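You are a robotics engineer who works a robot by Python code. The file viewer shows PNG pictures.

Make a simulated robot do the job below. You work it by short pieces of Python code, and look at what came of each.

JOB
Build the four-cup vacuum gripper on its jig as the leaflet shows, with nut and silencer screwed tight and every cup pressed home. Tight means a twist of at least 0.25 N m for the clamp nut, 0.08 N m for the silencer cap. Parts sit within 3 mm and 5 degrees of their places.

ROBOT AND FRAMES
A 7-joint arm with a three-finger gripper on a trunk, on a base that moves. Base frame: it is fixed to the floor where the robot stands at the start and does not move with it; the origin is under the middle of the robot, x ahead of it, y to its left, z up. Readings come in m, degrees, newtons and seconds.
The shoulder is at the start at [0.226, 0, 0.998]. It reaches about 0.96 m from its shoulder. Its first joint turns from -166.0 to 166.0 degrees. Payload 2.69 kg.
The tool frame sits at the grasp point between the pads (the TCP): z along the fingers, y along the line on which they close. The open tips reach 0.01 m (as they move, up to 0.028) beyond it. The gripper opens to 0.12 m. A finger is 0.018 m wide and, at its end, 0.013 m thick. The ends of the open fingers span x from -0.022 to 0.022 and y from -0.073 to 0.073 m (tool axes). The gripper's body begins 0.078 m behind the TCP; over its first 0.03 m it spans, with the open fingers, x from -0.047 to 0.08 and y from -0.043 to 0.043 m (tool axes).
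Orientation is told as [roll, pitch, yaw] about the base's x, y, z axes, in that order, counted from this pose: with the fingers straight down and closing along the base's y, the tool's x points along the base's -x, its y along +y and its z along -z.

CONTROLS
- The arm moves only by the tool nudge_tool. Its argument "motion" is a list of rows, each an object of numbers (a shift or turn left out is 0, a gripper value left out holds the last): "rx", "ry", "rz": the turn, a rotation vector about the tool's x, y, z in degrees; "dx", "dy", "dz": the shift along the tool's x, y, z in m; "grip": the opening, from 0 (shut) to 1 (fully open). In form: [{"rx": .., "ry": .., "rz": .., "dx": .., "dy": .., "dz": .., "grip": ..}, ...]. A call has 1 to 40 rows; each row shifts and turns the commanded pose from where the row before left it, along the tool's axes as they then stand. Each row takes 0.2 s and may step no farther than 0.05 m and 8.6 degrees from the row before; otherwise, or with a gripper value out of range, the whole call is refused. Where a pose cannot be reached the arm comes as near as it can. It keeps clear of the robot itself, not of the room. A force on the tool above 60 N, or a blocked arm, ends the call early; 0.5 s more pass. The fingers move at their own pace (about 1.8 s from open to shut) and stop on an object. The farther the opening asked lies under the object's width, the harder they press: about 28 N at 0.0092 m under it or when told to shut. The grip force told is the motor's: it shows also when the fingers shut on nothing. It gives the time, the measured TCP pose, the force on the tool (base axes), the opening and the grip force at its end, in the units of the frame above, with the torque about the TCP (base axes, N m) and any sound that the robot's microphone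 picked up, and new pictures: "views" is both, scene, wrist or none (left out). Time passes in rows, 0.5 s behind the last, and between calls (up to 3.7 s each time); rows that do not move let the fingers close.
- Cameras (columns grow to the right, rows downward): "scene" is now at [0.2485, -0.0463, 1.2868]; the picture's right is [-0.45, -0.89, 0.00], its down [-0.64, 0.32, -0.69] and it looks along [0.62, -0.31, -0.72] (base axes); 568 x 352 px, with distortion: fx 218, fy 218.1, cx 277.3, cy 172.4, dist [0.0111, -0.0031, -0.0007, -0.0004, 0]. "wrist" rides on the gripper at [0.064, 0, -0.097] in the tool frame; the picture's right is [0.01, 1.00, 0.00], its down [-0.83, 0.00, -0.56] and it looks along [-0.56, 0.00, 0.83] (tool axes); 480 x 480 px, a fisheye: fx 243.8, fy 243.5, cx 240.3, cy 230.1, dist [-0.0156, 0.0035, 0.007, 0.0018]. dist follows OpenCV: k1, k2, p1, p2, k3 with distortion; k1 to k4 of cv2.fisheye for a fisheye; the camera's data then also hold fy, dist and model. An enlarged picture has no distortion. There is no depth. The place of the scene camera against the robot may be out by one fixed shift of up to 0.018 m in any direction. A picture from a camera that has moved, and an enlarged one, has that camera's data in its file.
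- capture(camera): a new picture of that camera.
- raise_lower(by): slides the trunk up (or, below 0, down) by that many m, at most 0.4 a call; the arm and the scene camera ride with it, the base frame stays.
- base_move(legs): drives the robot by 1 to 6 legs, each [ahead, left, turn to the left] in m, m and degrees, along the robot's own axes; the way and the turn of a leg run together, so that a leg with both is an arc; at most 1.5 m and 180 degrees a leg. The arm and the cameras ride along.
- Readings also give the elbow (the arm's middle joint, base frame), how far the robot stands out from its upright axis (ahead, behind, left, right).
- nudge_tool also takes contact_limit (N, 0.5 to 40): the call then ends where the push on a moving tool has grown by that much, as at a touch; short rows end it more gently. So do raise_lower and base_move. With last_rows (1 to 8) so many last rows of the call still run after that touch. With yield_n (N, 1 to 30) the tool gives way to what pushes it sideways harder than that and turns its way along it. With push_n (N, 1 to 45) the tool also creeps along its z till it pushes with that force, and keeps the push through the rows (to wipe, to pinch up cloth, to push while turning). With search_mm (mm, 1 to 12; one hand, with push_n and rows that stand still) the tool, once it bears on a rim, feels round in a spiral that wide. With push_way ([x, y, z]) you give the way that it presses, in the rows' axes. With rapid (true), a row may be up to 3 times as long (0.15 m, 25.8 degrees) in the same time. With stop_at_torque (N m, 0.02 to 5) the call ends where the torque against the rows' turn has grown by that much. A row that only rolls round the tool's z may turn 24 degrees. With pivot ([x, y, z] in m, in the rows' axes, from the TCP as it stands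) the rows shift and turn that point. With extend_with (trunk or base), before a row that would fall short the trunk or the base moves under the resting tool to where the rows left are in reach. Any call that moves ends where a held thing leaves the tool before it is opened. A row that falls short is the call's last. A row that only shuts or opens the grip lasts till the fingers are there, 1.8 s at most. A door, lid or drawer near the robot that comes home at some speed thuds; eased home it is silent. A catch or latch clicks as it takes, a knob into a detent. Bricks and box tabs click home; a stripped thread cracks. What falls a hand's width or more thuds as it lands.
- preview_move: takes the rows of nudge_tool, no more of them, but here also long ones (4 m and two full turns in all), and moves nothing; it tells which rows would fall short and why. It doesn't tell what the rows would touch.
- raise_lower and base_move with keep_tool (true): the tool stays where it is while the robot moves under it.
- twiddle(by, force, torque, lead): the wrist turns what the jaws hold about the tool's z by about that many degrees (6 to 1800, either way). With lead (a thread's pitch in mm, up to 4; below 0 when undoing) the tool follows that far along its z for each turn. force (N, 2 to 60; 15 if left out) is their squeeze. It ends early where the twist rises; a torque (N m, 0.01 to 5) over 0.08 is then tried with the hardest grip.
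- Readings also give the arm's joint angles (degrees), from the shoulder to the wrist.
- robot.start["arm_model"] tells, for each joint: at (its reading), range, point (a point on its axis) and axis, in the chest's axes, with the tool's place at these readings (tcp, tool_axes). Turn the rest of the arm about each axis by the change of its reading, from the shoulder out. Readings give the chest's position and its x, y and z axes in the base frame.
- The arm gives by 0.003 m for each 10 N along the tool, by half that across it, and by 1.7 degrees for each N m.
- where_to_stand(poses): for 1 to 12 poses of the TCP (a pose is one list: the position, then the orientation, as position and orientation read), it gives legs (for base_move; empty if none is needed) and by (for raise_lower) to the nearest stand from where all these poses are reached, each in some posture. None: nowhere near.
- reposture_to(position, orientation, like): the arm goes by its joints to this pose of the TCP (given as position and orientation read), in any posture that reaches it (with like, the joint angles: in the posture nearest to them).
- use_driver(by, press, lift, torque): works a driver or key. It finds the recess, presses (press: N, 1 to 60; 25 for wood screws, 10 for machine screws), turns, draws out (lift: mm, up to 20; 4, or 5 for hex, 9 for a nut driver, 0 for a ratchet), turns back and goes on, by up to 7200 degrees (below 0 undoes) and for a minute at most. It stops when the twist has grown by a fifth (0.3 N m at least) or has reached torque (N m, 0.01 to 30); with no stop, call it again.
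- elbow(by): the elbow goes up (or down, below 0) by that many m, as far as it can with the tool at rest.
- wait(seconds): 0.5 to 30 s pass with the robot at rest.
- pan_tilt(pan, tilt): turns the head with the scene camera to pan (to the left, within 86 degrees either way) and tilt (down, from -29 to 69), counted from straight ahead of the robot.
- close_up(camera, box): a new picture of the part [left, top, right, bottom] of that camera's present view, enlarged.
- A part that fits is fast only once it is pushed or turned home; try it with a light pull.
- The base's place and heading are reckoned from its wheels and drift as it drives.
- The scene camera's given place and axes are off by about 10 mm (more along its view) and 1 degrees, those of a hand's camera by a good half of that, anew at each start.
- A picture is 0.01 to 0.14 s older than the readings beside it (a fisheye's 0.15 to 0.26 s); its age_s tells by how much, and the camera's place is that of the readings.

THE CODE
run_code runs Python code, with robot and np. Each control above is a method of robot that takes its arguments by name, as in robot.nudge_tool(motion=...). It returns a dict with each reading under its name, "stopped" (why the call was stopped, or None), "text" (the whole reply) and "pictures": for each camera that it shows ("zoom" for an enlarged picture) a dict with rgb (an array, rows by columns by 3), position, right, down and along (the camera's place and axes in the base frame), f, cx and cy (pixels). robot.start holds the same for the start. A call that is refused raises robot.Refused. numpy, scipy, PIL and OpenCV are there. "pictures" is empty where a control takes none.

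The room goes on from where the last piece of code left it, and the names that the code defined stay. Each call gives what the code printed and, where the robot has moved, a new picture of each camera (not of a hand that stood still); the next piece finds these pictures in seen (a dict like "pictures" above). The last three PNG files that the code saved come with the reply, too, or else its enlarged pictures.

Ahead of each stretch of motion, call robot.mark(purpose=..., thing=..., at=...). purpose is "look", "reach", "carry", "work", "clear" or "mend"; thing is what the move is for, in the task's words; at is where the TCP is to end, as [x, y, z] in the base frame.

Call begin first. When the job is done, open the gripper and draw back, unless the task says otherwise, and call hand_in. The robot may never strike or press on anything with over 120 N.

Request:
begin()

```text
The code runs in /workdir/runs/start0.
clock: 0.0
position: [0.4774, 0.1416, 1.0521]
orientation: [0.0, 0.0, 0.0]
ft_force: [-0.6, 0.0, -0.3]
ft_torque: [-0.02, 0.0, -0.03]
opening: 0.12
grip_force: 0.1
joint angles: [35.9, 106.3, -46.9, 122.4, -50.0, 113.8, -78.3]
elbow: [0.5142, -0.1754, 1.1237]
trunk travel left (down, up): [-0.575, 0.038]
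robot x, y, heading: [0.0011, 0.0036, 0.1]
stands out: [0.587, 0.306, 0.306, 0.306]
chest position: [0.1253, -0.0003, 0.9975]
chest axes: [[1.0, 0.0, 0.0], [0.0, 1.0, 0.0], [0.0, 0.0, 1.0]]
head pan, tilt: [-26.6, 46.0]
at 0 s; pictures: scene, wrist
```

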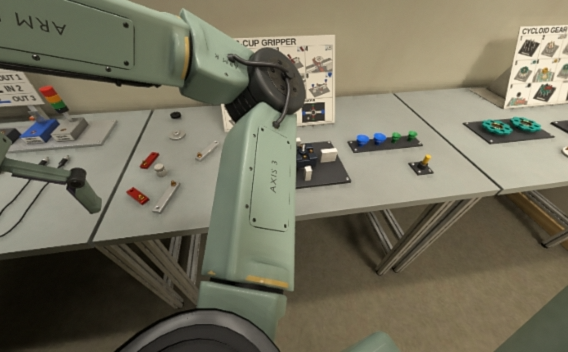

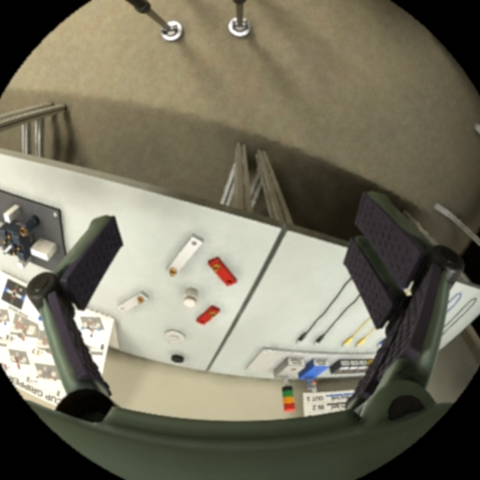

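```python
import numpy as np, cv2
from PIL import Image
print(robot.start.keys())
for k,v in robot.start.items():
    if k not in('pictures','text'): print(k,v)
for c,p in robot.start['pictures'].items():
    print(c,{k:v for k,v in p.items() if k!='rgb'})
r=robot.close_up(camera='scene',box=[210,20,350,140])
print(r['text'])
r=robot.close_up(camera='scene',box=[290,110,450,210])
r=robot.close_up(camera='scene',box=[110,100,240,220])
```

```text
dict_keys(['stopped', 'text', 'clock', 'position', 'orientation', 'ft_force', 'ft_torque', 'opening', 'grip_force', 'joint angles', 'elbow', 'trunk travel left (down, up)', 'robot x, y, heading', 'stands out', 'chest position', 'chest axes', 'head pan, tilt', 'pictures', 'arm_model'])
stopped None
clock 0.0
position [0.4774, 0.1416, 1.0521]
orientation [0.0, 0.0, 0.0]
ft_force [-0.6, 0.0, -0.3]
ft_torque [-0.02, 0.0, -0.03]
opening 0.12
grip_force 0.1
joint angles [35.9, 106.3, -46.9, 122.4, -50.0, 113.8, -78.3]
elbow [0.5142, -0.1754, 1.1237]
trunk travel left (down, up) [-0.575, 0.038]
robot x, y, heading [0.0011, 0.0036, 0.1]
stands out [0.587, 0.306, 0.306, 0.306]
chest position [0.1253, -0.0003, 0.9975]
chest axes [[1.0, 0.0, 0.0], [0.0, 1.0, 0.0], [0.0, 0.0, 1.0]]
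head pan, tilt [-26.6, 46.0]
arm_model {'at': [35.9, 106.33, -46.9, 122.38, -50.02, 113.77, -78.32], 'range': [[-164.0, 164.0], [-66.0, 124.0], [-147.0, 147.0], [2.0, 147.0], [-164.0, 164.0], [-115.0, 115.0], [-172.0, 172.0]], 'point': [[0.1, 0.0, 0.1], [0.1, 0.0, 0.0], [0.184, -0.0608, 0.0304], [0.3895, -0.1778, 0.1243], [0.3963, -0.078, 0.1916], [0.3508, 0.1413, 0.2903], [0.3508, 0.1414, 0.2203]], 'axis': [[0.0, 0.0, -1.0], [-0.5864, -0.81, 0.0], [0.7774, -0.5627, 0.2811], [-0.5669, -0.4332, 0.7007], [-0.1862, 0.896, 0.4032], [-0.9792, -0.2031, -0.0008], [0.0007, 0.0003, -1.0]], 'slides': [False, False, False, False, False, False, False], 'tcp': [0.3509, 0.1414, 0.0549], 'tool_axes': [[-1.0, -0.0006, -0.0007], [-0.0006, 1.0, 0.0003], [0.0007, 0.0003, -1.0]]}
scene {'position': array([ 0.2485, -0.0463,  1.2868]), 'right': array([-0.4473, -0.8944,  0.    ]), 'down': array([-0.6437,  0.3219, -0.6943]), 'along': array([ 0.621 , -0.3106, -0.7197]), 'f': 218.0, 'cx': 277.3, 'cy': 172.4, 'fy': 218.1, 'dist': array([ 0.0111, -0.0031, -0.0007, -0.0004,  0.    ]), 'model': 'radial', 'age_s': 0.022}
wrist {'position': array([0.412 , 0.1415, 1.1499]), 'right': array([-0.0043,  1.    ,  0.0016]), 'down': array([0.8308, 0.0027, 0.5565]), 'along': array([ 0.5565,  0.0038, -0.8308]), 'f': 243.8, 'cx': 240.3, 'cy': 230.1, 'fy': 243.5, 'dist': array([-0.0156,  0.0035,  0.007 ,  0.0018]), 'model': 'fisheye', 'age_s': 0.235}
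2.95 times; it has an f, cx and cy of its own
at 0 s; pictures: 002_zoom.png, 003_zoom.png, 004_zoom.png
```

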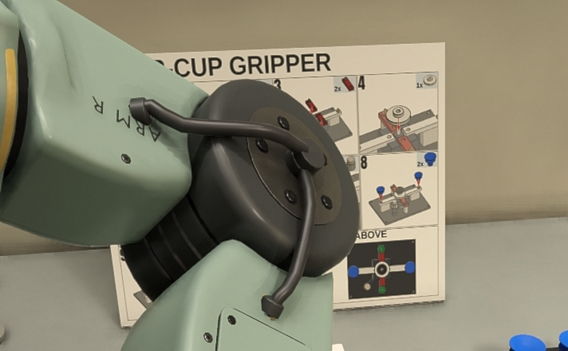

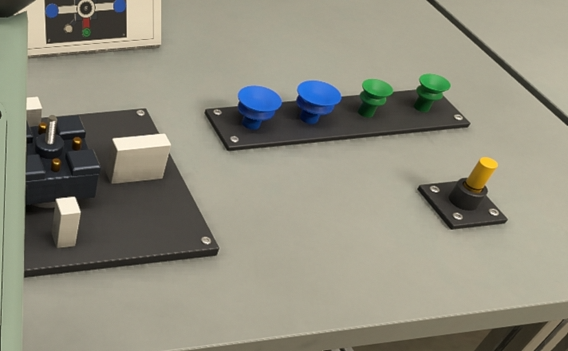

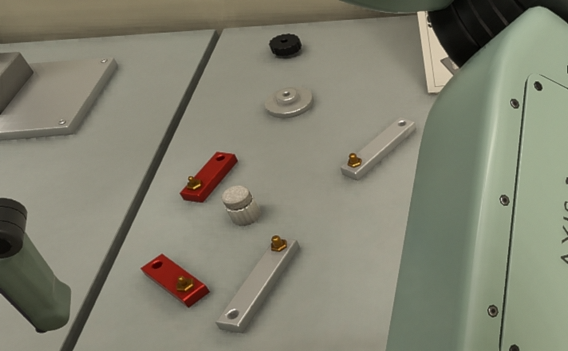

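```python
r=robot.close_up(camera='wrist',box=[0,260,140,420])
print(r['text']); print({k:v for k,v in r['pictures']['zoom'].items() if k!='rgb'}, r['pictures']['zoom']['rgb'].shape)
r=robot.close_up(camera='wrist',box=[0,180,100,280])
r=robot.close_up(camera='wrist',box=[110,225,260,375])
```

```text
0.98 times; it has an f, cx and cy of its own
{'position': array([0.412 , 0.1415, 1.1499]), 'right': array([-0.0043,  1.    ,  0.0016]), 'down': array([0.8308, 0.0027, 0.5565]), 'along': array([ 0.5565,  0.0038, -0.8308]), 'f': 238.4, 'cx': 511.1, 'cy': -31.5, 'age_s': 0.235} (480, 480, 3)
at 0 s; pictures: 005_zoom.png, 006_zoom.png, 007_zoom.png
```

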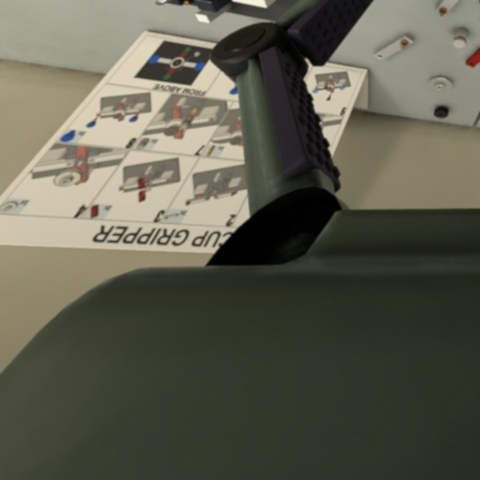

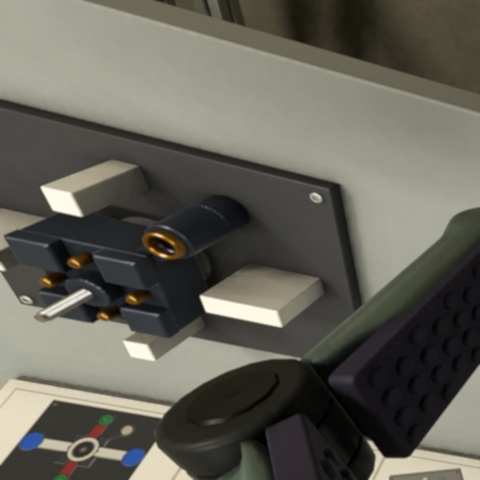

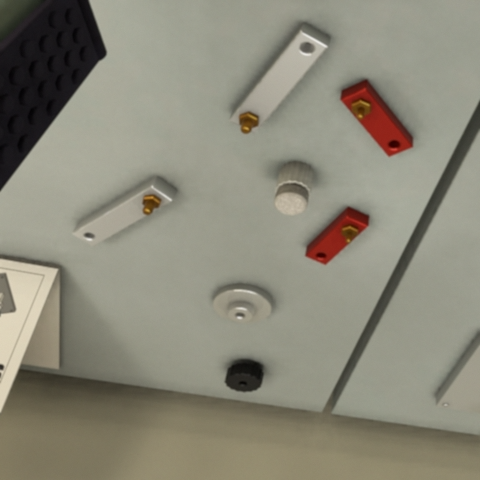

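```python
from scipy.spatial.transform import Rotation as Rot
np.set_printoptions(precision=4,suppress=True,linewidth=160)
def camR(p): return np.stack([p['right'],p['down'],p['along']],1)
def Kof(p): return np.array([[p['f'],0,p['cx']],[0,p.get('fy',p['f']),p['cy']],[0,0,1.]])
def ray(p,uv):
    uv=np.array(uv,float).reshape(1,1,2)
    m=p.get('model')
    if m=='fisheye':
        x=(uv[0,0,0]-p['cx'])/p['f']; y=(uv[0,0,1]-p['cy'])/p['fy']
        td=np.hypot(x,y); t=td; k=p['dist']
        for _ in range(20):
            t=t-(t*(1+k[0]*t**2+k[1]*t**4+k[2]*t**6+k[3]*t**8)-td)/(1+3*k[0]*t**2+5*k[1]*t**4+7*k[2]*t**6+9*k[3]*t**8)
        d=np.array([np.sin(t)*x/max(td,1e-9),np.sin(t)*y/max(td,1e-9),np.cos(t)])
    elif m=='radial':
        x,y=cv2.undistortPoints(uv,Kof(p),np.array(p['dist']))[0,0]; d=np.array([x,y,1.])
    else:
        d=np.array([(uv[0,0,0]-p['cx'])/p['f'],(uv[0,0,1]-p['cy'])/p.get('fy',p['f']),1.])
    d=camR(p)@d
    return np.array(p['position']),d/np.linalg.norm(d)
def proj(p,X):
    X=np.array(X,float).reshape(-1,3); c=(X-p['position'])@np.linalg.inv(camR(p)).T
    m=p.get('model')
    if m=='fisheye':
        r=np.hypot(c[:,0],c[:,1]); t=np.arctan2(r,c[:,2]); k=p['dist']
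        td=t*(1+k[0]*t**2+k[1]*t**4+k[2]*t**6+k[3]*t**8)
        o=np.stack([p['f']*td*c[:,0]/r+p['cx'],p['fy']*td*c[:,1]/r+p['cy']],1)
    elif m=='radial':
        o=cv2.projectPoints(c,np.zeros(3),np.zeros(3),Kof(p),np.array(p['dist']))[0][:,0]
    else:
        o=np.stack([p['f']*c[:,0]/c[:,2]+p['cx'],p.get('fy',p['f'])*c[:,1]/c[:,2]+p['cy']],1)
    return o if len(o)>1 else o[0]
def onz(p,uv,z):
    o,d=ray(p,uv); return o+d*(z-o[2])/d[2]
def tri(obs):
    A=np.zeros((3,3));b=np.zeros(3);rs=[]
    for p,uv in obs:
        o,d=ray(p,uv); M=np.eye(3)-np.outer(d,d); A+=M;b+=M@o;rs.append((o,M))
    X=np.linalg.solve(A,b)
    return X,[round(float(np.linalg.norm(M@(X-o))),4) for o,M in rs]
S0=robot.start['pictures']['scene'];W0=robot.start['pictures']['wrist']
pts={'nut':((176,115),(177,358)),'washer':((177,134),(175,336)),'sil':((160,168),(190,300)),'red1':((150,160),(208,315)),'red2':((138,196),(222,271)),'long1':((165,196),(185,256)),'long2':((208,150),(133,301))}
for k,(a,b) in pts.items(): print(k,tri([(S0,a),(W0,b)]))
```

```text
nut (array([ 1.0441, -0.0316,  0.8544]), [0.0028, 0.0028])
washer (array([ 0.932 , -0.0153,  0.8472]), [0.0037, 0.0037])
sil (array([0.7635, 0.0501, 0.8657]), [0.0039, 0.0039])
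red1 (array([0.8338, 0.0761, 0.8478]), [0.0039, 0.0039])
red2 (array([0.6956, 0.112 , 0.8564]), [0.0039, 0.0039])
long1 (array([0.6643, 0.0531, 0.8571]), [0.0048, 0.0048])
long2 (array([ 0.8045, -0.0865,  0.8462]), [0.0044, 0.0044])
at 0 s; pictures: none, as the robot has not moved
```

```python
zt=0.842
for n,uv in dict(e0=(0,258),e1=(93,241),e2=(200,228),e3=(350,210),e4=(497,191),back1=(155,109),back2=(392,92),jigFR=(351,181),jigBR=(330,141),rack1=(349,142),rack2=(354,153),rack3=(422,146),yel=(421,168),leafBR=(335,123),leafBL=(223,131),hub=(305,160)).items():
    print(n,onz(S0,uv,zt))
for n,uv in dict(e0=(0,152),e1=(283,224),e2=(400,250),jigFL=(61,210),leafBL=(115,320)).items():
    print(n,onz(W0,uv,zt))
```

```text
e0 [0.6676 0.376  0.842 ]
e1 [0.6259 0.2103 0.842 ]
e2 [ 0.5538 -0.0027  0.842 ]
e3 [ 0.4398 -0.3394  0.842 ]
e4 [ 0.316  -0.7192  0.842 ]
back1 [1.1541 0.0356 0.842 ]
back2 [ 0.8441 -0.9048  0.842 ]
jigFR [ 0.5131 -0.4035  0.842 ]
jigBR [ 0.683  -0.4574  0.842 ]
rack1 [ 0.6508 -0.5097  0.842 ]
rack2 [ 0.6006 -0.488   0.842 ]
rack3 [ 0.53  -0.704  0.842]
yel [ 0.4627 -0.6162  0.842 ]
leafBR [ 0.7609 -0.5362  0.842 ]
leafBL [ 0.8945 -0.1591  0.842 ]
hub [ 0.6413 -0.3357  0.842 ]
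e0 [ 0.4468 -0.2991  0.842 ]
e1 [0.6069 0.2074 0.842 ]
e2 [0.6635 0.4512 0.842 ]
jigFL [ 0.5764 -0.1743  0.842 ]
leafBL [ 0.889  -0.1679  0.842 ]
at 0 s; pictures: none, as the robot has not moved
```

```python
def zoom(cam,box):
    return robot.close_up(camera=cam,box=[float(b) for b in box])['pictures']['zoom']
def save(name,im):
    Image.fromarray(np.ascontiguousarray(im)).save(name)
z1=zoom('wrist',[0,300,60,400]); z2=zoom('wrist',[65,295,120,350]); z3=zoom('scene',[280,45,340,125])
print(z1['f'],z2['f'],z3['f'])
save('a.png',cv2.resize(z1['rgb'][::-1,::-1],None,fx=2,fy=2,interpolation=cv2.INTER_CUBIC))
save('b.png',cv2.resize(z2['rgb'][::-1,::-1],None,fx=2,fy=2,interpolation=cv2.INTER_CUBIC))
save('c.png',cv2.resize(z3['rgb'],None,fx=2,fy=2,interpolation=cv2.INTER_CUBIC))
```

```text
270.7 1101.2 962.9
at 0 s; pictures: a.png, b.png, c.png
```

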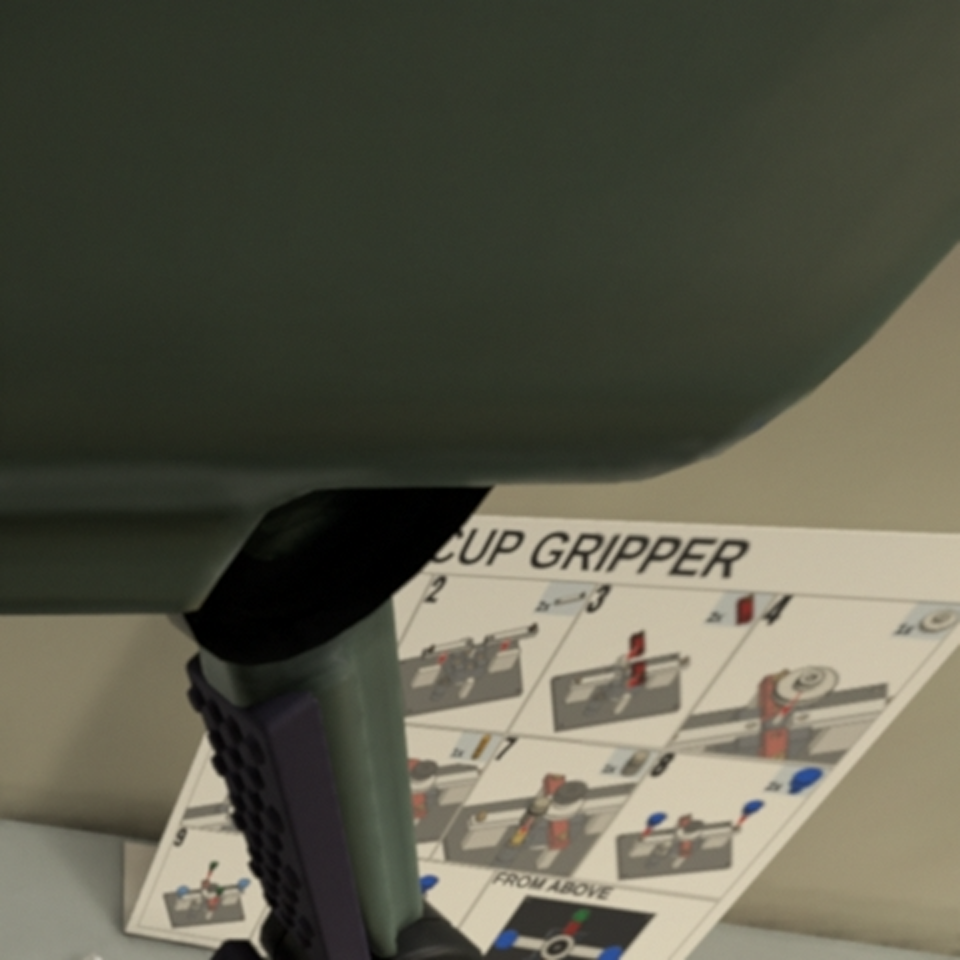

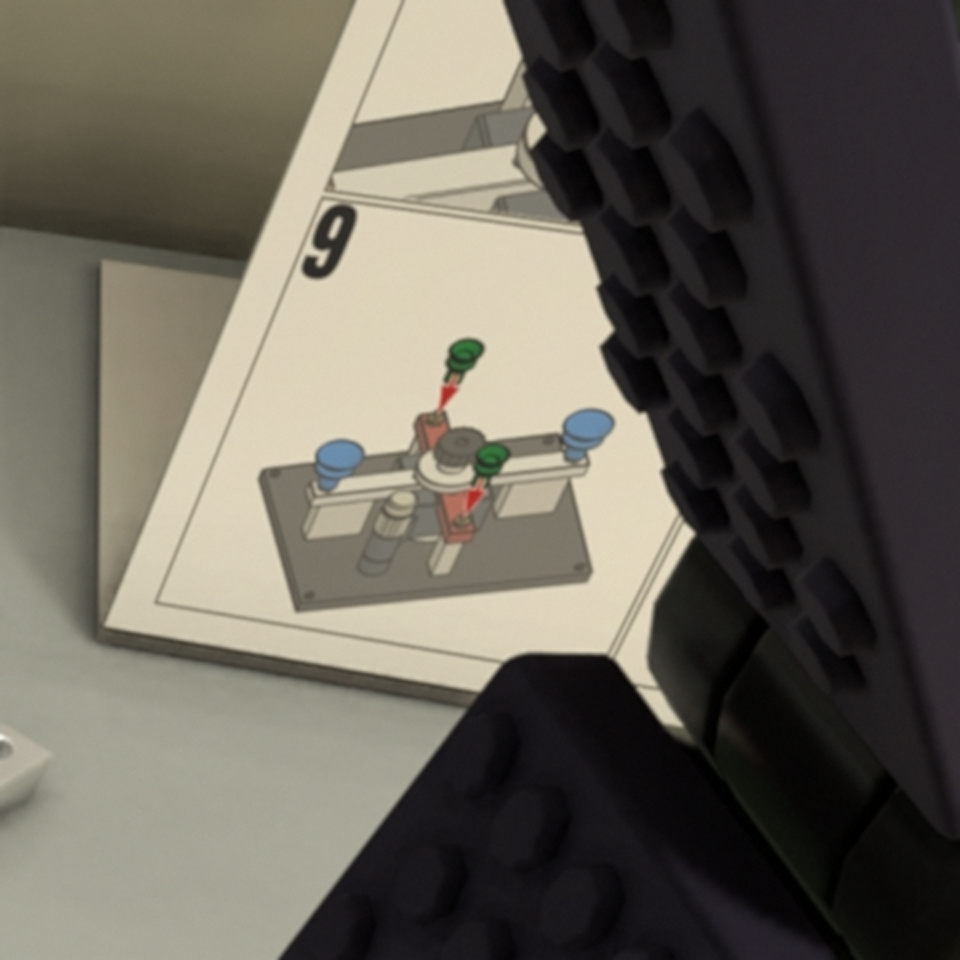

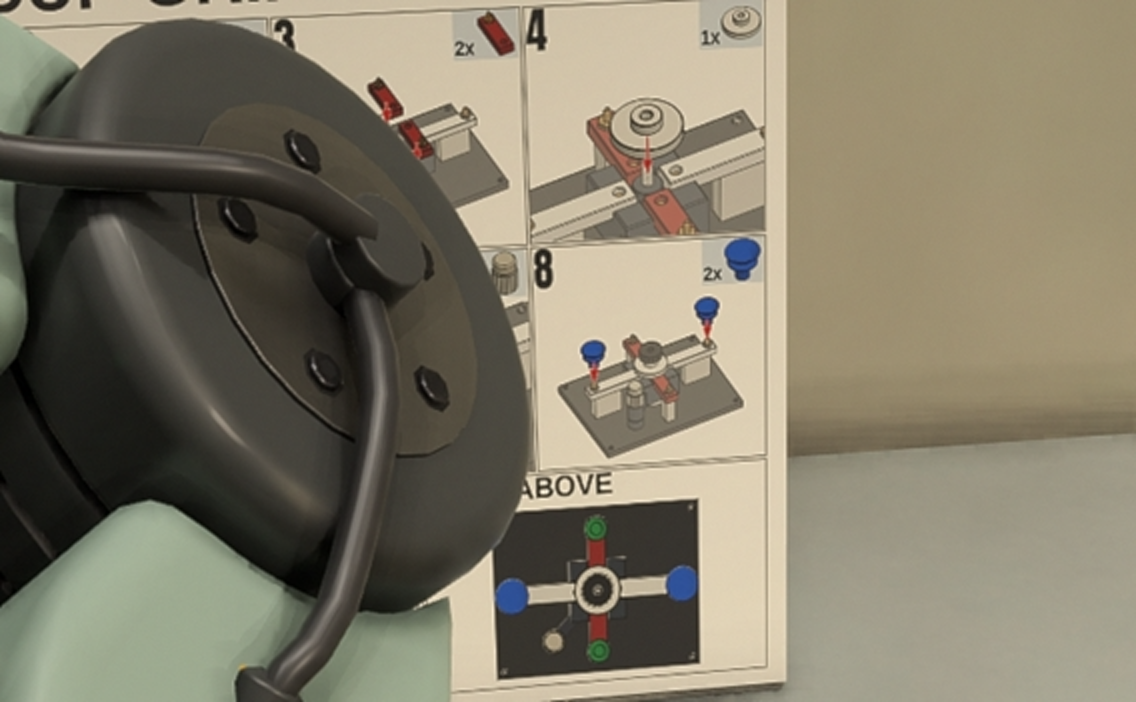

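```python
th=np.radians(-18.4)
U=np.array([np.cos(th),np.sin(th),0]);V=np.array([-np.sin(th),np.cos(th),0])
tgt=0.14*U+0.05*V
c,s=np.cos(-th/2),np.sin(-th/2)
al=np.array([[c,-s],[s,c]])@(tgt[:2]-[0.0011,0.0036])/0.9957
print(tgt,al)
end=tgt+0.4774*U+0.1416*V+[0,0,1.052]
robot.mark(purpose='reach',thing='the parts of the vacuum gripper on the bench',at=[float(x) for x in end])
r=robot.base_move(legs=[[float(al[0]),float(al[1]),-18.5]])
print(r['text'])
```

```text
[0.1486 0.0033 0.    ] [0.1463 0.0233]
clock: 1.7
position: [0.6446, -0.0284, 1.0528]
orientation: [0.0, 0.0, -19.6]
ft_force: [0.4, -0.3, 0.0]
ft_torque: [0.01, 0.0, 0.0]
opening: 0.12
grip_force: 0.1
joint angles: [35.9, 106.3, -46.9, 122.4, -50.0, 113.8, -78.3]
elbow: [0.5737, -0.3405, 1.1211]
trunk travel left (down, up): [-0.575, 0.038]
robot x, y, heading: [0.1455, -0.0022, -19.8]
stands out: [0.587, 0.306, 0.306, 0.306]
chest position: [0.265, -0.0438, 0.998]
chest axes: [[0.942, -0.3356, -0.0002], [0.3356, 0.942, 0.0], [0.0002, -0.0001, 1.0]]
head pan, tilt: [-26.6, 46.0]
at 2 s; pictures: scene, wrist
```

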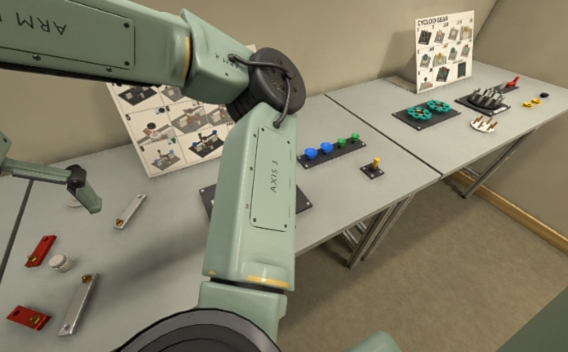

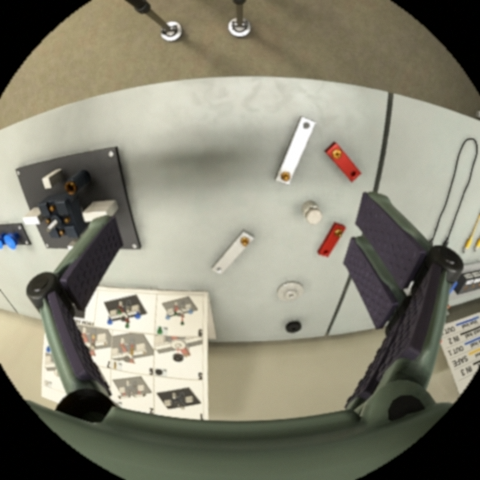

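```python
S1=seen['scene'];W1=seen['wrist']
z1=zoom('wrist',[150,350,212,412]); z2=zoom('wrist',[95,350,160,415]); z3=zoom('scene',[105,80,245,180])
print(z1['f'],z2['f'],z3['f'])
save('a.png',cv2.resize(z1['rgb'][::-1,::-1],None,fx=2,fy=2,interpolation=cv2.INTER_CUBIC))
save('b.png',cv2.resize(z2['rgb'][::-1,::-1],None,fx=2,fy=2,interpolation=cv2.INTER_CUBIC))
save('c.png',cv2.resize(z3['rgb'],None,fx=2,fy=2,interpolation=cv2.INTER_CUBIC))
```

```text
1052.0 822.1 767.0
at 2 s; pictures: a.png, b.png, c.png
```

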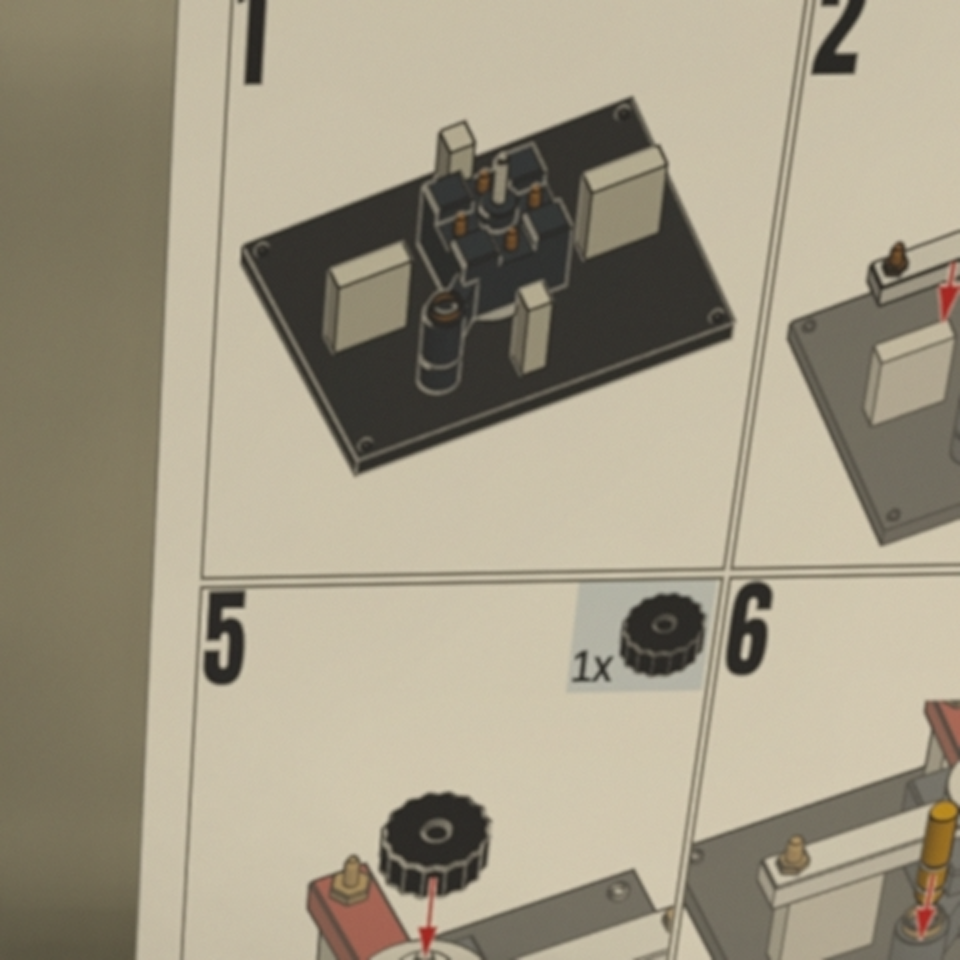

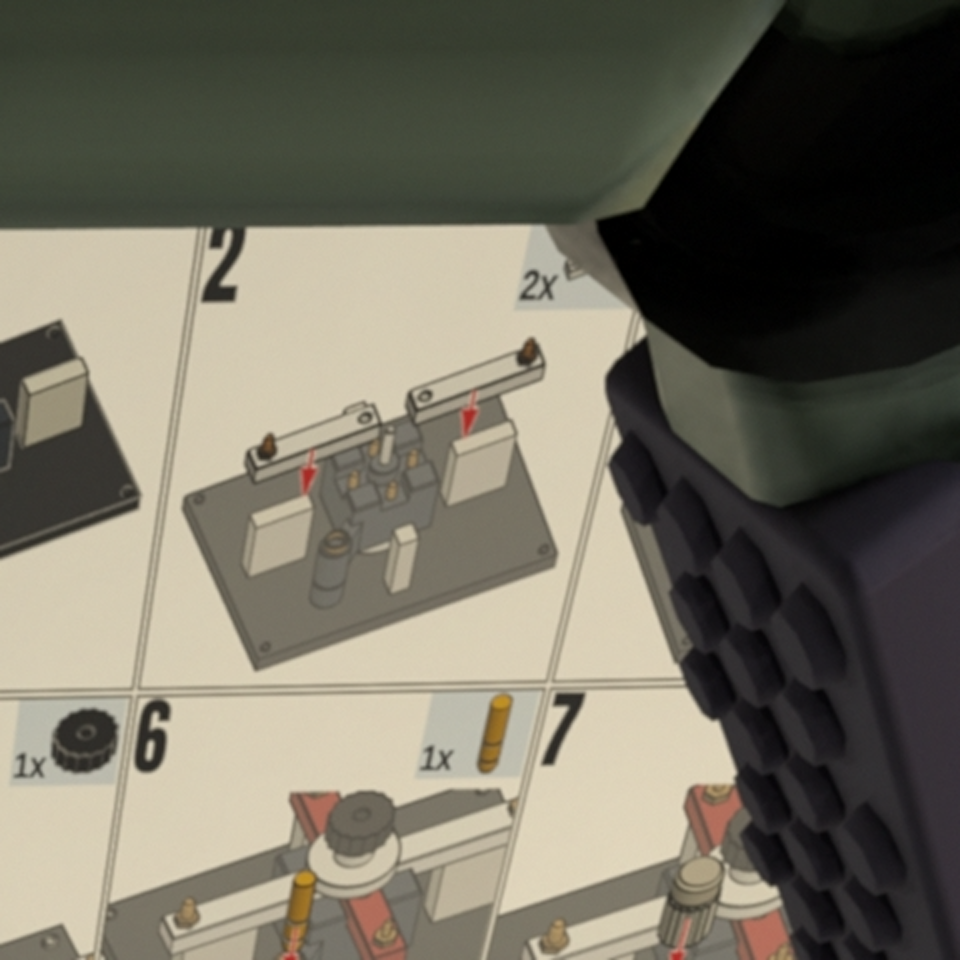

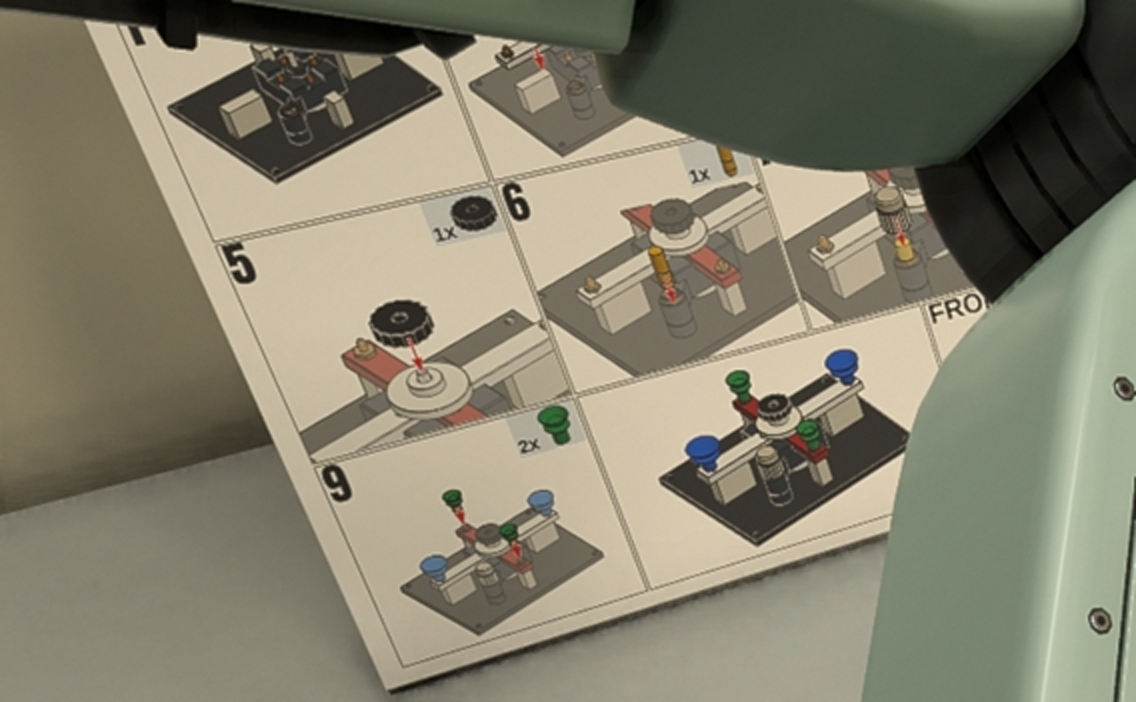

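```python
Z={}
Z['w1_jig']=zoom('wrist',[35,170,105,240]); Z['w1_l1']=zoom('wrist',[255,110,335,190]); Z['w1_l2']=zoom('wrist',[205,225,260,280])
for n,k in zip('abc',['w1_jig','w1_l1','w1_l2']):
    print(k,Z[k]['f'],Z[k]['cx'],Z[k]['cy'])
    save(n+'.png',cv2.resize(Z[k]['rgb'],None,fx=2,fy=2,interpolation=cv2.INTER_CUBIC))
```

```text
w1_jig 882.1 1029.8 366.5
w1_l1 1176.5 -62.0 675.3
w1_l2 1790.6 298.8 70.8
at 2 s; pictures: a.png, b.png, c.png
```

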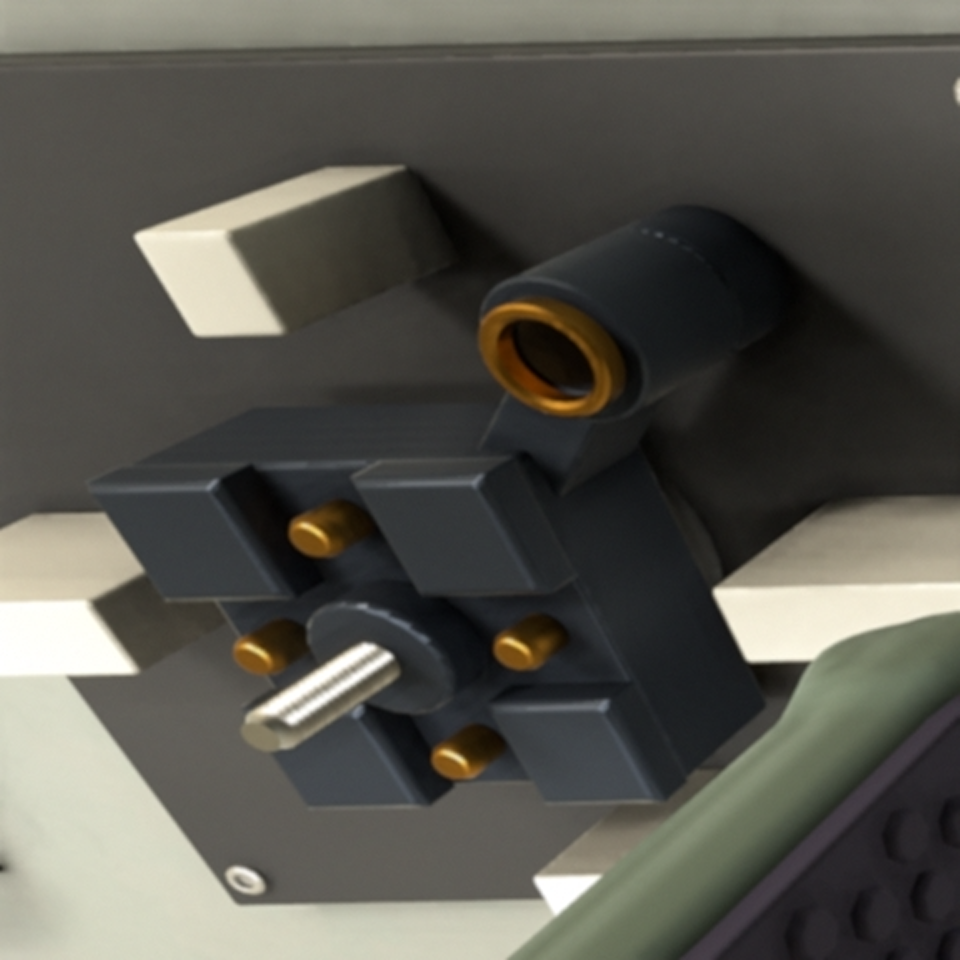

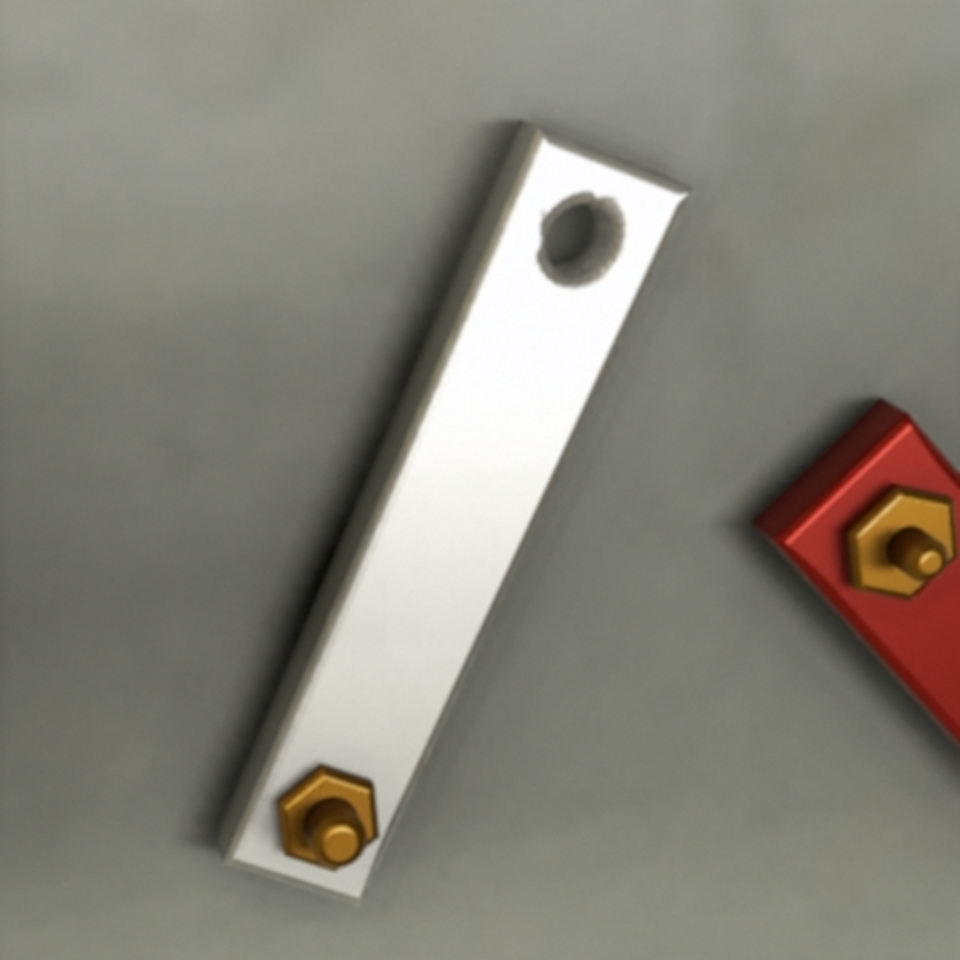

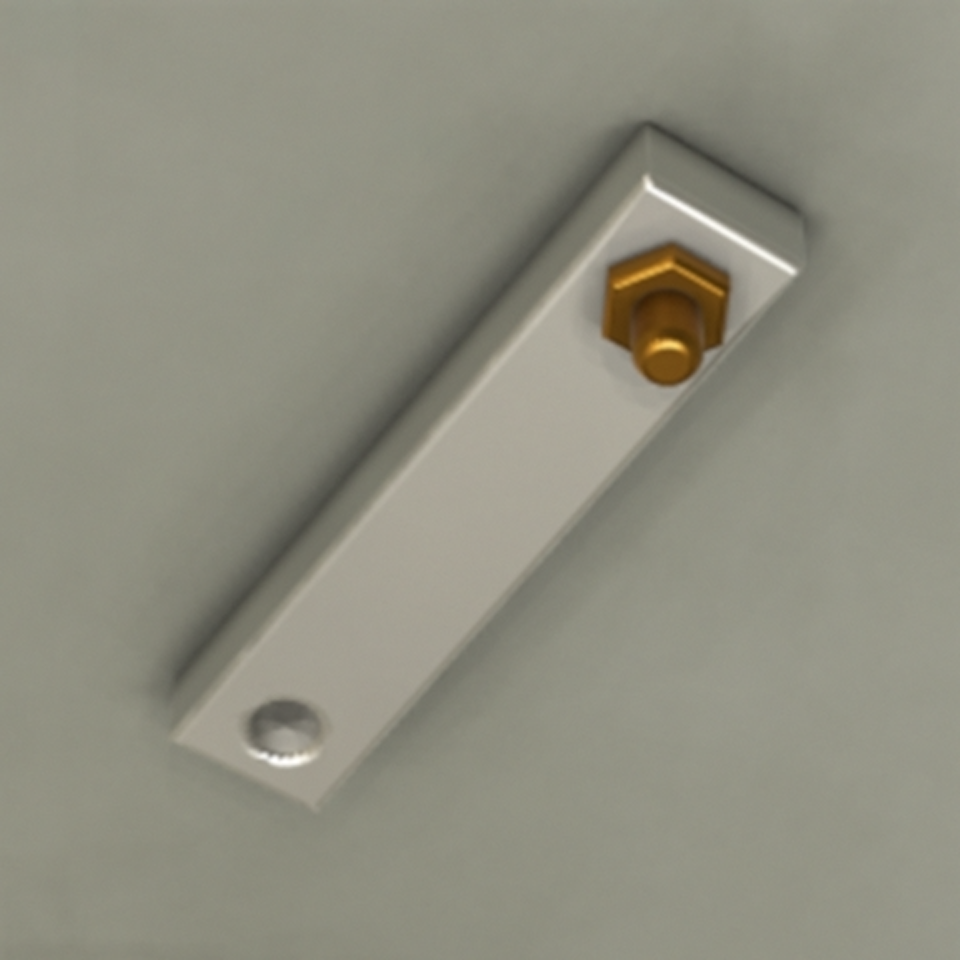

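```python
import time
R0=np.diag([-1.,1,-1])
def Rori(o): return Rot.from_euler('xyz',o,degrees=True).as_matrix()@R0
def oriR(R): return Rot.from_matrix(R@R0.T).as_euler('xyz',degrees=True)
for rr,W in ((robot.start,W0),(r,W1)):
    R=Rori(rr['orientation']);print(R.T@(W['position']-rr['position']),(R.T@camR(W)).T.ravel())
print({k:v for k,v in r.items() if k not in('pictures','text')})
print(repr(W1['position'][0]),repr(W1['right'][0]),repr(Z['w1_jig']['f']))
for i in range(3):
    c=robot.capture(camera='wrist'); print(c['pictures']['wrist']['position'],c['pictures']['wrist']['right'],c['text'])
pts={'sil':((59,261),(313,215)),'red1':((41,250),(332,240)),'red2':((28,317),(343,162)),'long1':((79,303),(296,150)),'long2':((129,211),(233,252)),'l1barb':((87,277),(285,177)),'l2barb':((119,221),(244,241))}
for k,(a,b) in pts.items(): print(k,tri([(S1,a),(W1,b)]))
```

```text
[ 0.0654 -0.0001 -0.0978] [ 0.0043  1.     -0.0016 -0.8308  0.0027 -0.5565 -0.5565  0.0038  0.8308]
[ 0.0662 -0.0008 -0.0974] [ 0.005   1.     -0.0002 -0.8303  0.0041 -0.5573 -0.5573  0.003   0.8303]
{'stopped': None, 'clock': 1.7, 'position': [0.6446, -0.0284, 1.0528], 'orientation': [0.0, 0.0, -19.6], 'ft_force': [0.4, -0.3, 0.0], 'ft_torque': [0.01, 0.0, 0.0], 'opening': 0.12, 'grip_force': 0.1, 'joint angles': [35.9, 106.3, -46.9, 122.4, -50.0, 113.8, -78.3], 'elbow': [0.5737, -0.3405, 1.1211], 'trunk travel left (down, up)': [-0.575, 0.038], 'robot x, y, heading': [0.1455, -0.0022, -19.8], 'stands out': [0.587, 0.306, 0.306, 0.306], 'chest position': [0.265, -0.0438, 0.998], 'chest axes': [[0.942, -0.3356, -0.0002], [0.3356, 0.942, 0.0], [0.0002, -0.0001, 1.0]], 'head pan, tilt': [-26.6, 46.0]}
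np.float64(0.582) np.float64(0.3307) 882.1
[ 0.582  -0.007   1.1502] [0.3307 0.9437 0.0002] taken
[ 0.582  -0.007   1.1502] [0.3307 0.9437 0.0002] taken
[ 0.582  -0.007   1.1502] [0.3307 0.9437 0.0002] taken
sil (array([0.7554, 0.0285, 0.8927]), [0.0021, 0.0021])
red1 (array([0.8114, 0.0499, 0.885 ]), [0.0026, 0.0026])
red2 (array([0.6986, 0.0845, 0.8824]), [0.0014, 0.0014])
long1 (array([0.6741, 0.0315, 0.8671]), [0.0002, 0.0002])
long2 (array([ 0.8023, -0.097 ,  0.8635]), [0.0042, 0.0042])
l1barb (array([0.7006, 0.0072, 0.8786]), [0.002, 0.002])
l2barb (array([ 0.7811, -0.0726,  0.8733]), [0.0044, 0.0044])
at 2 s; pictures: none, as the robot has not moved
```

```python
pw={'nut':((177,358),(293,327)),'washer':((175,336),(290,292)),'sil':((190,300),(313,215)),'red1':((208,315),(332,240)),'red2':((222,271),(343,162)),'long1':((185,256),(296,150)),'long2':((133,301),(233,252)),'jigscrew':((55,214),(112,154))}
for k,(a,b) in pw.items(): print(k,tri([(W0,a),(W1,b)]))
ps={'sil':((160,168),(59,261)),'red1':((150,160),(41,250)),'red2':((138,196),(28,317)),'long1':((165,196),(79,303)),'long2':((208,150),(129,211)),'yel':((427,158),(376,161)),'b1':((363,138),(311,152)),'g2':((412,133),(355,135))}
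for k,(a,b) in ps.items(): print(k,tri([(S0,a),(S1,b)]))
for z in (0.84,0.85,0.86,0.87):
    p=Z['w1_l1']; P=[onz(p,np.array(q)/2-0.25,z) for q in [(543,135),(690,192),(360,897),(230,860)]]
    print(z,np.linalg.norm(P[0]-P[1]),np.linalg.norm(P[1]-P[2]),np.linalg.norm(P[2]-P[3]),np.linalg.norm(P[3]-P[0]),np.mean(P,0))
    p=Z['w1_l2']; P=[onz(p,np.array(q)/2-0.25,z) for q in [(647,180),(797,268),(316,808),(173,738)]]
    print(z,np.linalg.norm(P[0]-P[1]),np.linalg.norm(P[1]-P[2]),np.linalg.norm(P[2]-P[3]),np.linalg.norm(P[3]-P[0]),np.mean(P,0))
```

```text
nut (array([ 1.1127, -0.0524,  0.8177]), [0.0015, 0.0015])
washer (array([ 0.9848, -0.034 ,  0.8097]), [0.0022, 0.0022])
sil (array([0.7951, 0.0398, 0.833 ]), [0.0017, 0.0017])
red1 (array([0.8719, 0.0685, 0.8136]), [0.0017, 0.0017])
red2 (array([0.7307, 0.1079, 0.8124]), [0.0012, 0.0012])
long1 (array([0.6929, 0.0407, 0.8136]), [0.0021, 0.0021])
long2 (array([ 0.8353, -0.1079,  0.8151]), [0.0016, 0.0016])
jigscrew (array([ 0.5956, -0.2168,  0.8213]), [0.0001, 0.0001])
sil (array([0.853 , 0.0656, 0.7975]), [0.0009, 0.0009])
red1 (array([0.9362, 0.0969, 0.7762]), [0.0005, 0.0005])
red2 (array([0.7851, 0.1418, 0.7767]), [0.0001, 0.0001])
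long1 (array([0.7386, 0.0665, 0.7843]), [0.0039, 0.0039])
long2 (array([ 0.8926, -0.093 ,  0.7825]), [0.0003, 0.0003])
yel (array([ 0.4819, -0.6672,  0.8459]), [0.0025, 0.0025])
b1 (array([ 0.651 , -0.5754,  0.8371]), [0.0034, 0.0034])
g2 (array([ 0.5933, -0.7392,  0.843 ]), [0.0043, 0.0043])
0.84 0.01947647079793262 0.09430546338179195 0.019524365235316476 0.09493511673497253 [0.6851 0.0345 0.84  ]
0.84 0.01974275565179806 0.09650654725555044 0.019839653767759 0.09668583739469307 [ 0.8212 -0.1059  0.84  ]
0.85 0.018848602622628604 0.09126531304711134 0.01889495307428114 0.09187466809748152 [0.6818 0.0332 0.85  ]
0.85 0.01910630318075361 0.09339543999392735 0.019200077566348346 0.09356895030911308 [ 0.8135 -0.1027  0.85  ]
0.86 0.018220734447324517 0.08822516271243075 0.018265540913245736 0.08881421945999052 [0.6785 0.0318 0.86  ]
0.86 0.018469850709709162 0.09028433273230417 0.018560501364937764 0.09045206322353296 [ 0.8058 -0.0995  0.86  ]
0.87 0.017592866272020426 0.08518501237775013 0.017636128752210403 0.08575377082249942 [0.6751 0.0305 0.87  ]
0.87 0.017833398238664804 0.08717322547068097 0.017920925163527092 0.0873351761379529 [ 0.798  -0.0963  0.87  ]
at 2 s; pictures: none, as the robot has not moved
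```

```python
import pickle
VIEWS={}
def tiles(name,boxes=None,cam='wrist'):
    """store full picture plus overlapping enlarged tiles (robot does not move)"""
    full=robot.capture(camera=cam)['pictures'][cam]
    T=[]
    if boxes is None:
        boxes=[[x,y,x+80,y+80] for y in range(20,350,64) for x in range(8,400,64)]
    for b in boxes:
        try: T.append(zoom(cam,b))
        except Exception as e: pass
    VIEWS[name]=dict(full=full,tiles=T,rd=dict(LAST))
    return VIEWS[name]
LAST={k:v for k,v in r.items() if k not in('pictures','text')}
t0=time.time(); v=tiles('v1'); print(len(v['tiles']),time.time()-t0,[t['f'] for t in v['tiles']])
def Ryaw(y): return Rot.from_euler('z',y,degrees=True).as_matrix()@R0
CMD=dict(p=np.array([0.6446,-0.0284,1.0528]),yaw=-19.6,R=Ryaw(-19.6),g=1.0)
def plan(ways,vmax=0.04,wmax=8.2,ease=True,start=None):
    """ways: list of (pos,yaw,grip or None); smooth rows along the polyline with rounded corners"""
    st=start or CMD
    P=[st['p']]+[np.array(w[0],float) for w in ways]
    y0,y1=st['yaw'],ways[-1][1]
    Y=[y0]+[w[1] for w in ways]
    cost=[max(np.linalg.norm(P[i+1]-P[i])/vmax,abs(Y[i+1]-Y[i])/wmax,1e-6) for i in range(len(ways))]
    cum=np.r_[0,np.cumsum(cost)]; tot=cum[-1]
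    n=max(1,int(np.ceil(tot+(1.5 if ease else 0))))
    w=np.ones(n)
    if ease and n>=3: w[0]=0.5;w[-1]=0.4
    if ease and n>=6: w[0]=0.4;w[1]=0.85;w[-2]=0.75;w[-1]=0.3
    while tot/w.sum()>1.0: w=np.insert(w,len(w)//2,1.0)
    s=np.cumsum(w)/w.sum()*tot
    P=np.array(P)
    def at(t): return np.array([np.interp(t,cum,P[:,k]) for k in range(3)]+[np.interp(t,cum,Y)])
    Q=[]
    for t in s:
        h=min(0.7,t,tot-t)
        Q.append(np.mean([at(t+d) for d in np.linspace(-h,h,7)],0))
    G=[]
    for t in s:
        i=min(np.searchsorted(cum,t-1e-9)-1,len(ways)-1); G.append(ways[max(i,0)][2] if len(ways[max(i,0)])>2 else None)
    rows=[];p=st['p'];R=st['R']
    Rt0=Ryaw(y0).T@st['R']; rv0=Rot.from_matrix(Rt0).as_rotvec()
    for k,(q,g) in enumerate(zip(Q,G)):
        Rn=Ryaw(q[3])@Rot.from_rotvec(rv0*(1-s[k]/tot)).as_matrix()
        d=R.T@(q[:3]-p); rv=Rot.from_matrix(R.T@Rn).as_rotvec(degrees=True)
        row=dict(dx=d[0],dy=d[1],dz=d[2],rx=rv[0],ry=rv[1],rz=rv[2]); row={a:round(float(b),6) for a,b in row.items()}
        if g is not None: row['grip']=float(g)
        rows.append(row);p=q[:3];R=Rn
    return rows,dict(p=p.copy(),yaw=float(y1),R=R,g=[g for g in [st['g']]+G if g is not None][-1])
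LOG=[]
def brief(r):
    global LAST
    LAST={k:v for k,v in r.items() if k not in('pictures','text')}
    LOG.append((dict(CMD),dict(LAST)))
    print('t',r['clock'],'stop',r['stopped'],'pos',r['position'],'ori',r['orientation'],'F',r['ft_force'],'T',r['ft_torque'],'open',r['opening'],'gf',r['grip_force'])
    print('   q',r['joint angles'],'elbow',r['elbow'],'cmd',CMD['p'],round(CMD['yaw'],2),'chest z',r['chest position'][2])
    ex=[l for l in r['text'].split('\n') if l.split(':')[0] not in r or l.split(':')[0] in ('sound',)]
    if ex: print('   ',ex)
    ex={k:v for k,v in LAST.items() if k not in robot.start}
    if ex: print('   ',ex)
def sync(r):
    y=r['orientation'][2]; y=y+360*round((CMD['yaw']-y)/360)
    CMD.update(p=np.array(r['position']),yaw=y,R=Rori(r['orientation']))
def go(ways,vmax=0.04,wmax=8.2,ease=True,extra=None,**kw):
    rows,end=plan(ways,vmax,wmax,ease)
    if extra: rows+=extra
    r=robot.nudge_tool(motion=rows,**kw)
    CMD.update(end)
    if r['stopped']: sync(r)
    brief(r); return r
p=Z['w1_l1']; z=0.825
hole=onz(p,np.array((581,239))/2-.25,z); c=np.mean([onz(p,np.array(q)/2-0.25,z) for q in [(543,135),(690,192),(360,897),(230,860)]],0)
d=hole-c; yaw=np.degrees(np.arctan2(-d[1],-d[0])); print(c,hole,yaw)
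ways=[((c[0],c[1],0.935),yaw,0.04/0.12)]
rows,end=plan(ways,vmax=0.025); print(len(rows)); print(robot.preview_move(motion=rows)['text'])
```

```text
42 50.733739137649536 [333.8, 525.1, 682.9, 796.6, 683.9, 526.7, 333.6, 263.9, 800.1, 1030.3, 1149.3, 1031.5, 803.0, 480.8, 610.3, 965.8, 1270.0, 1385.9, 1271.8, 968.9, 613.2, 645.5, 1007.1, 1301.3, 1414.4, 1303.2, 1009.4, 648.8, 522.7, 857.6, 1129.0, 1241.8, 1130.5, 860.9, 525.4, 305.7, 622.2, 793.7, 913.6, 795.1, 623.9, 305.5]
[0.6901 0.0365 0.825 ] [0.6577 0.0609 0.825 ] -36.9500157886969
8
every row is in reach
at 2 s; pictures: scene, wrist, 062_zoom.png, 063_zoom.png, 064_zoom.png
```

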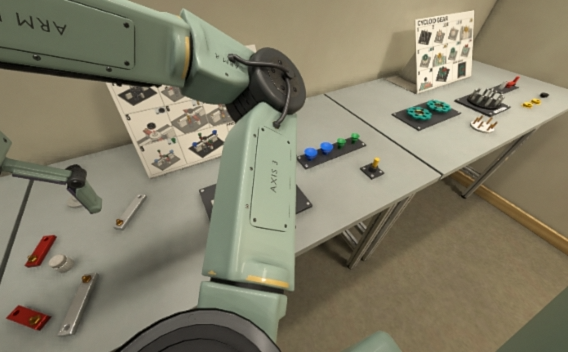

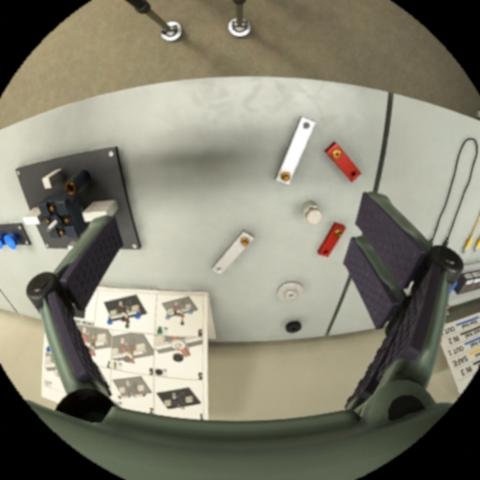

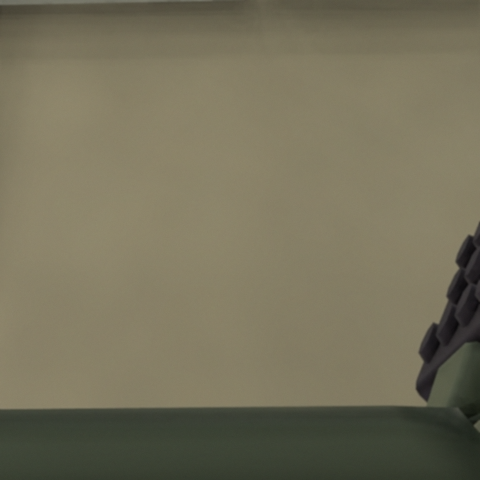

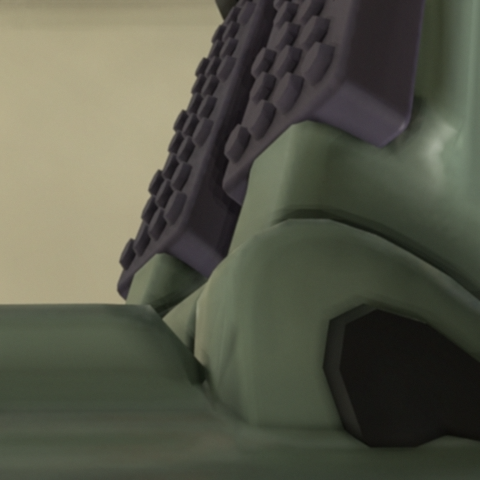

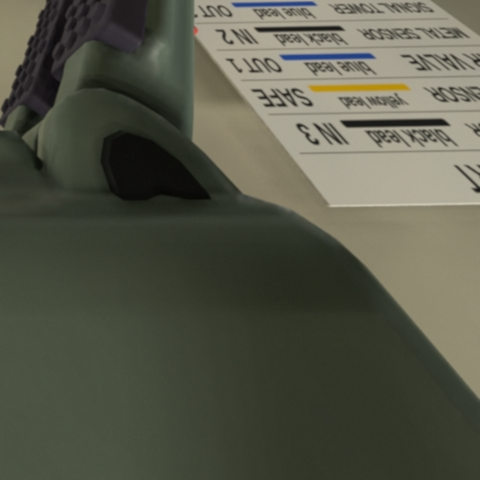

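```python
robot.mark(purpose='reach',thing='first long arm',at=[0.690,0.0365,0.935])
r=go(ways,vmax=0.025)
```

```text
t 3.8 stop None pos [0.6889, 0.0337, 0.9341] ori [-0.1, -0.1, -36.7] F [0.7, 0.1, -0.3] T [0.0, 0.05, 0.0] open 0.0404 gf 0.1
   q [29.7, 107.7, -68.8, 126.3, -63.3, 95.7, -61.7] elbow [0.6078, -0.3133, 1.1204] cmd [0.6901 0.0365 0.935 ] -36.95 chest z 0.9966
    {"joints allow a turn about the tool's z of": [240.0, -110.0]}
at 4 s; pictures: scene, wrist
```

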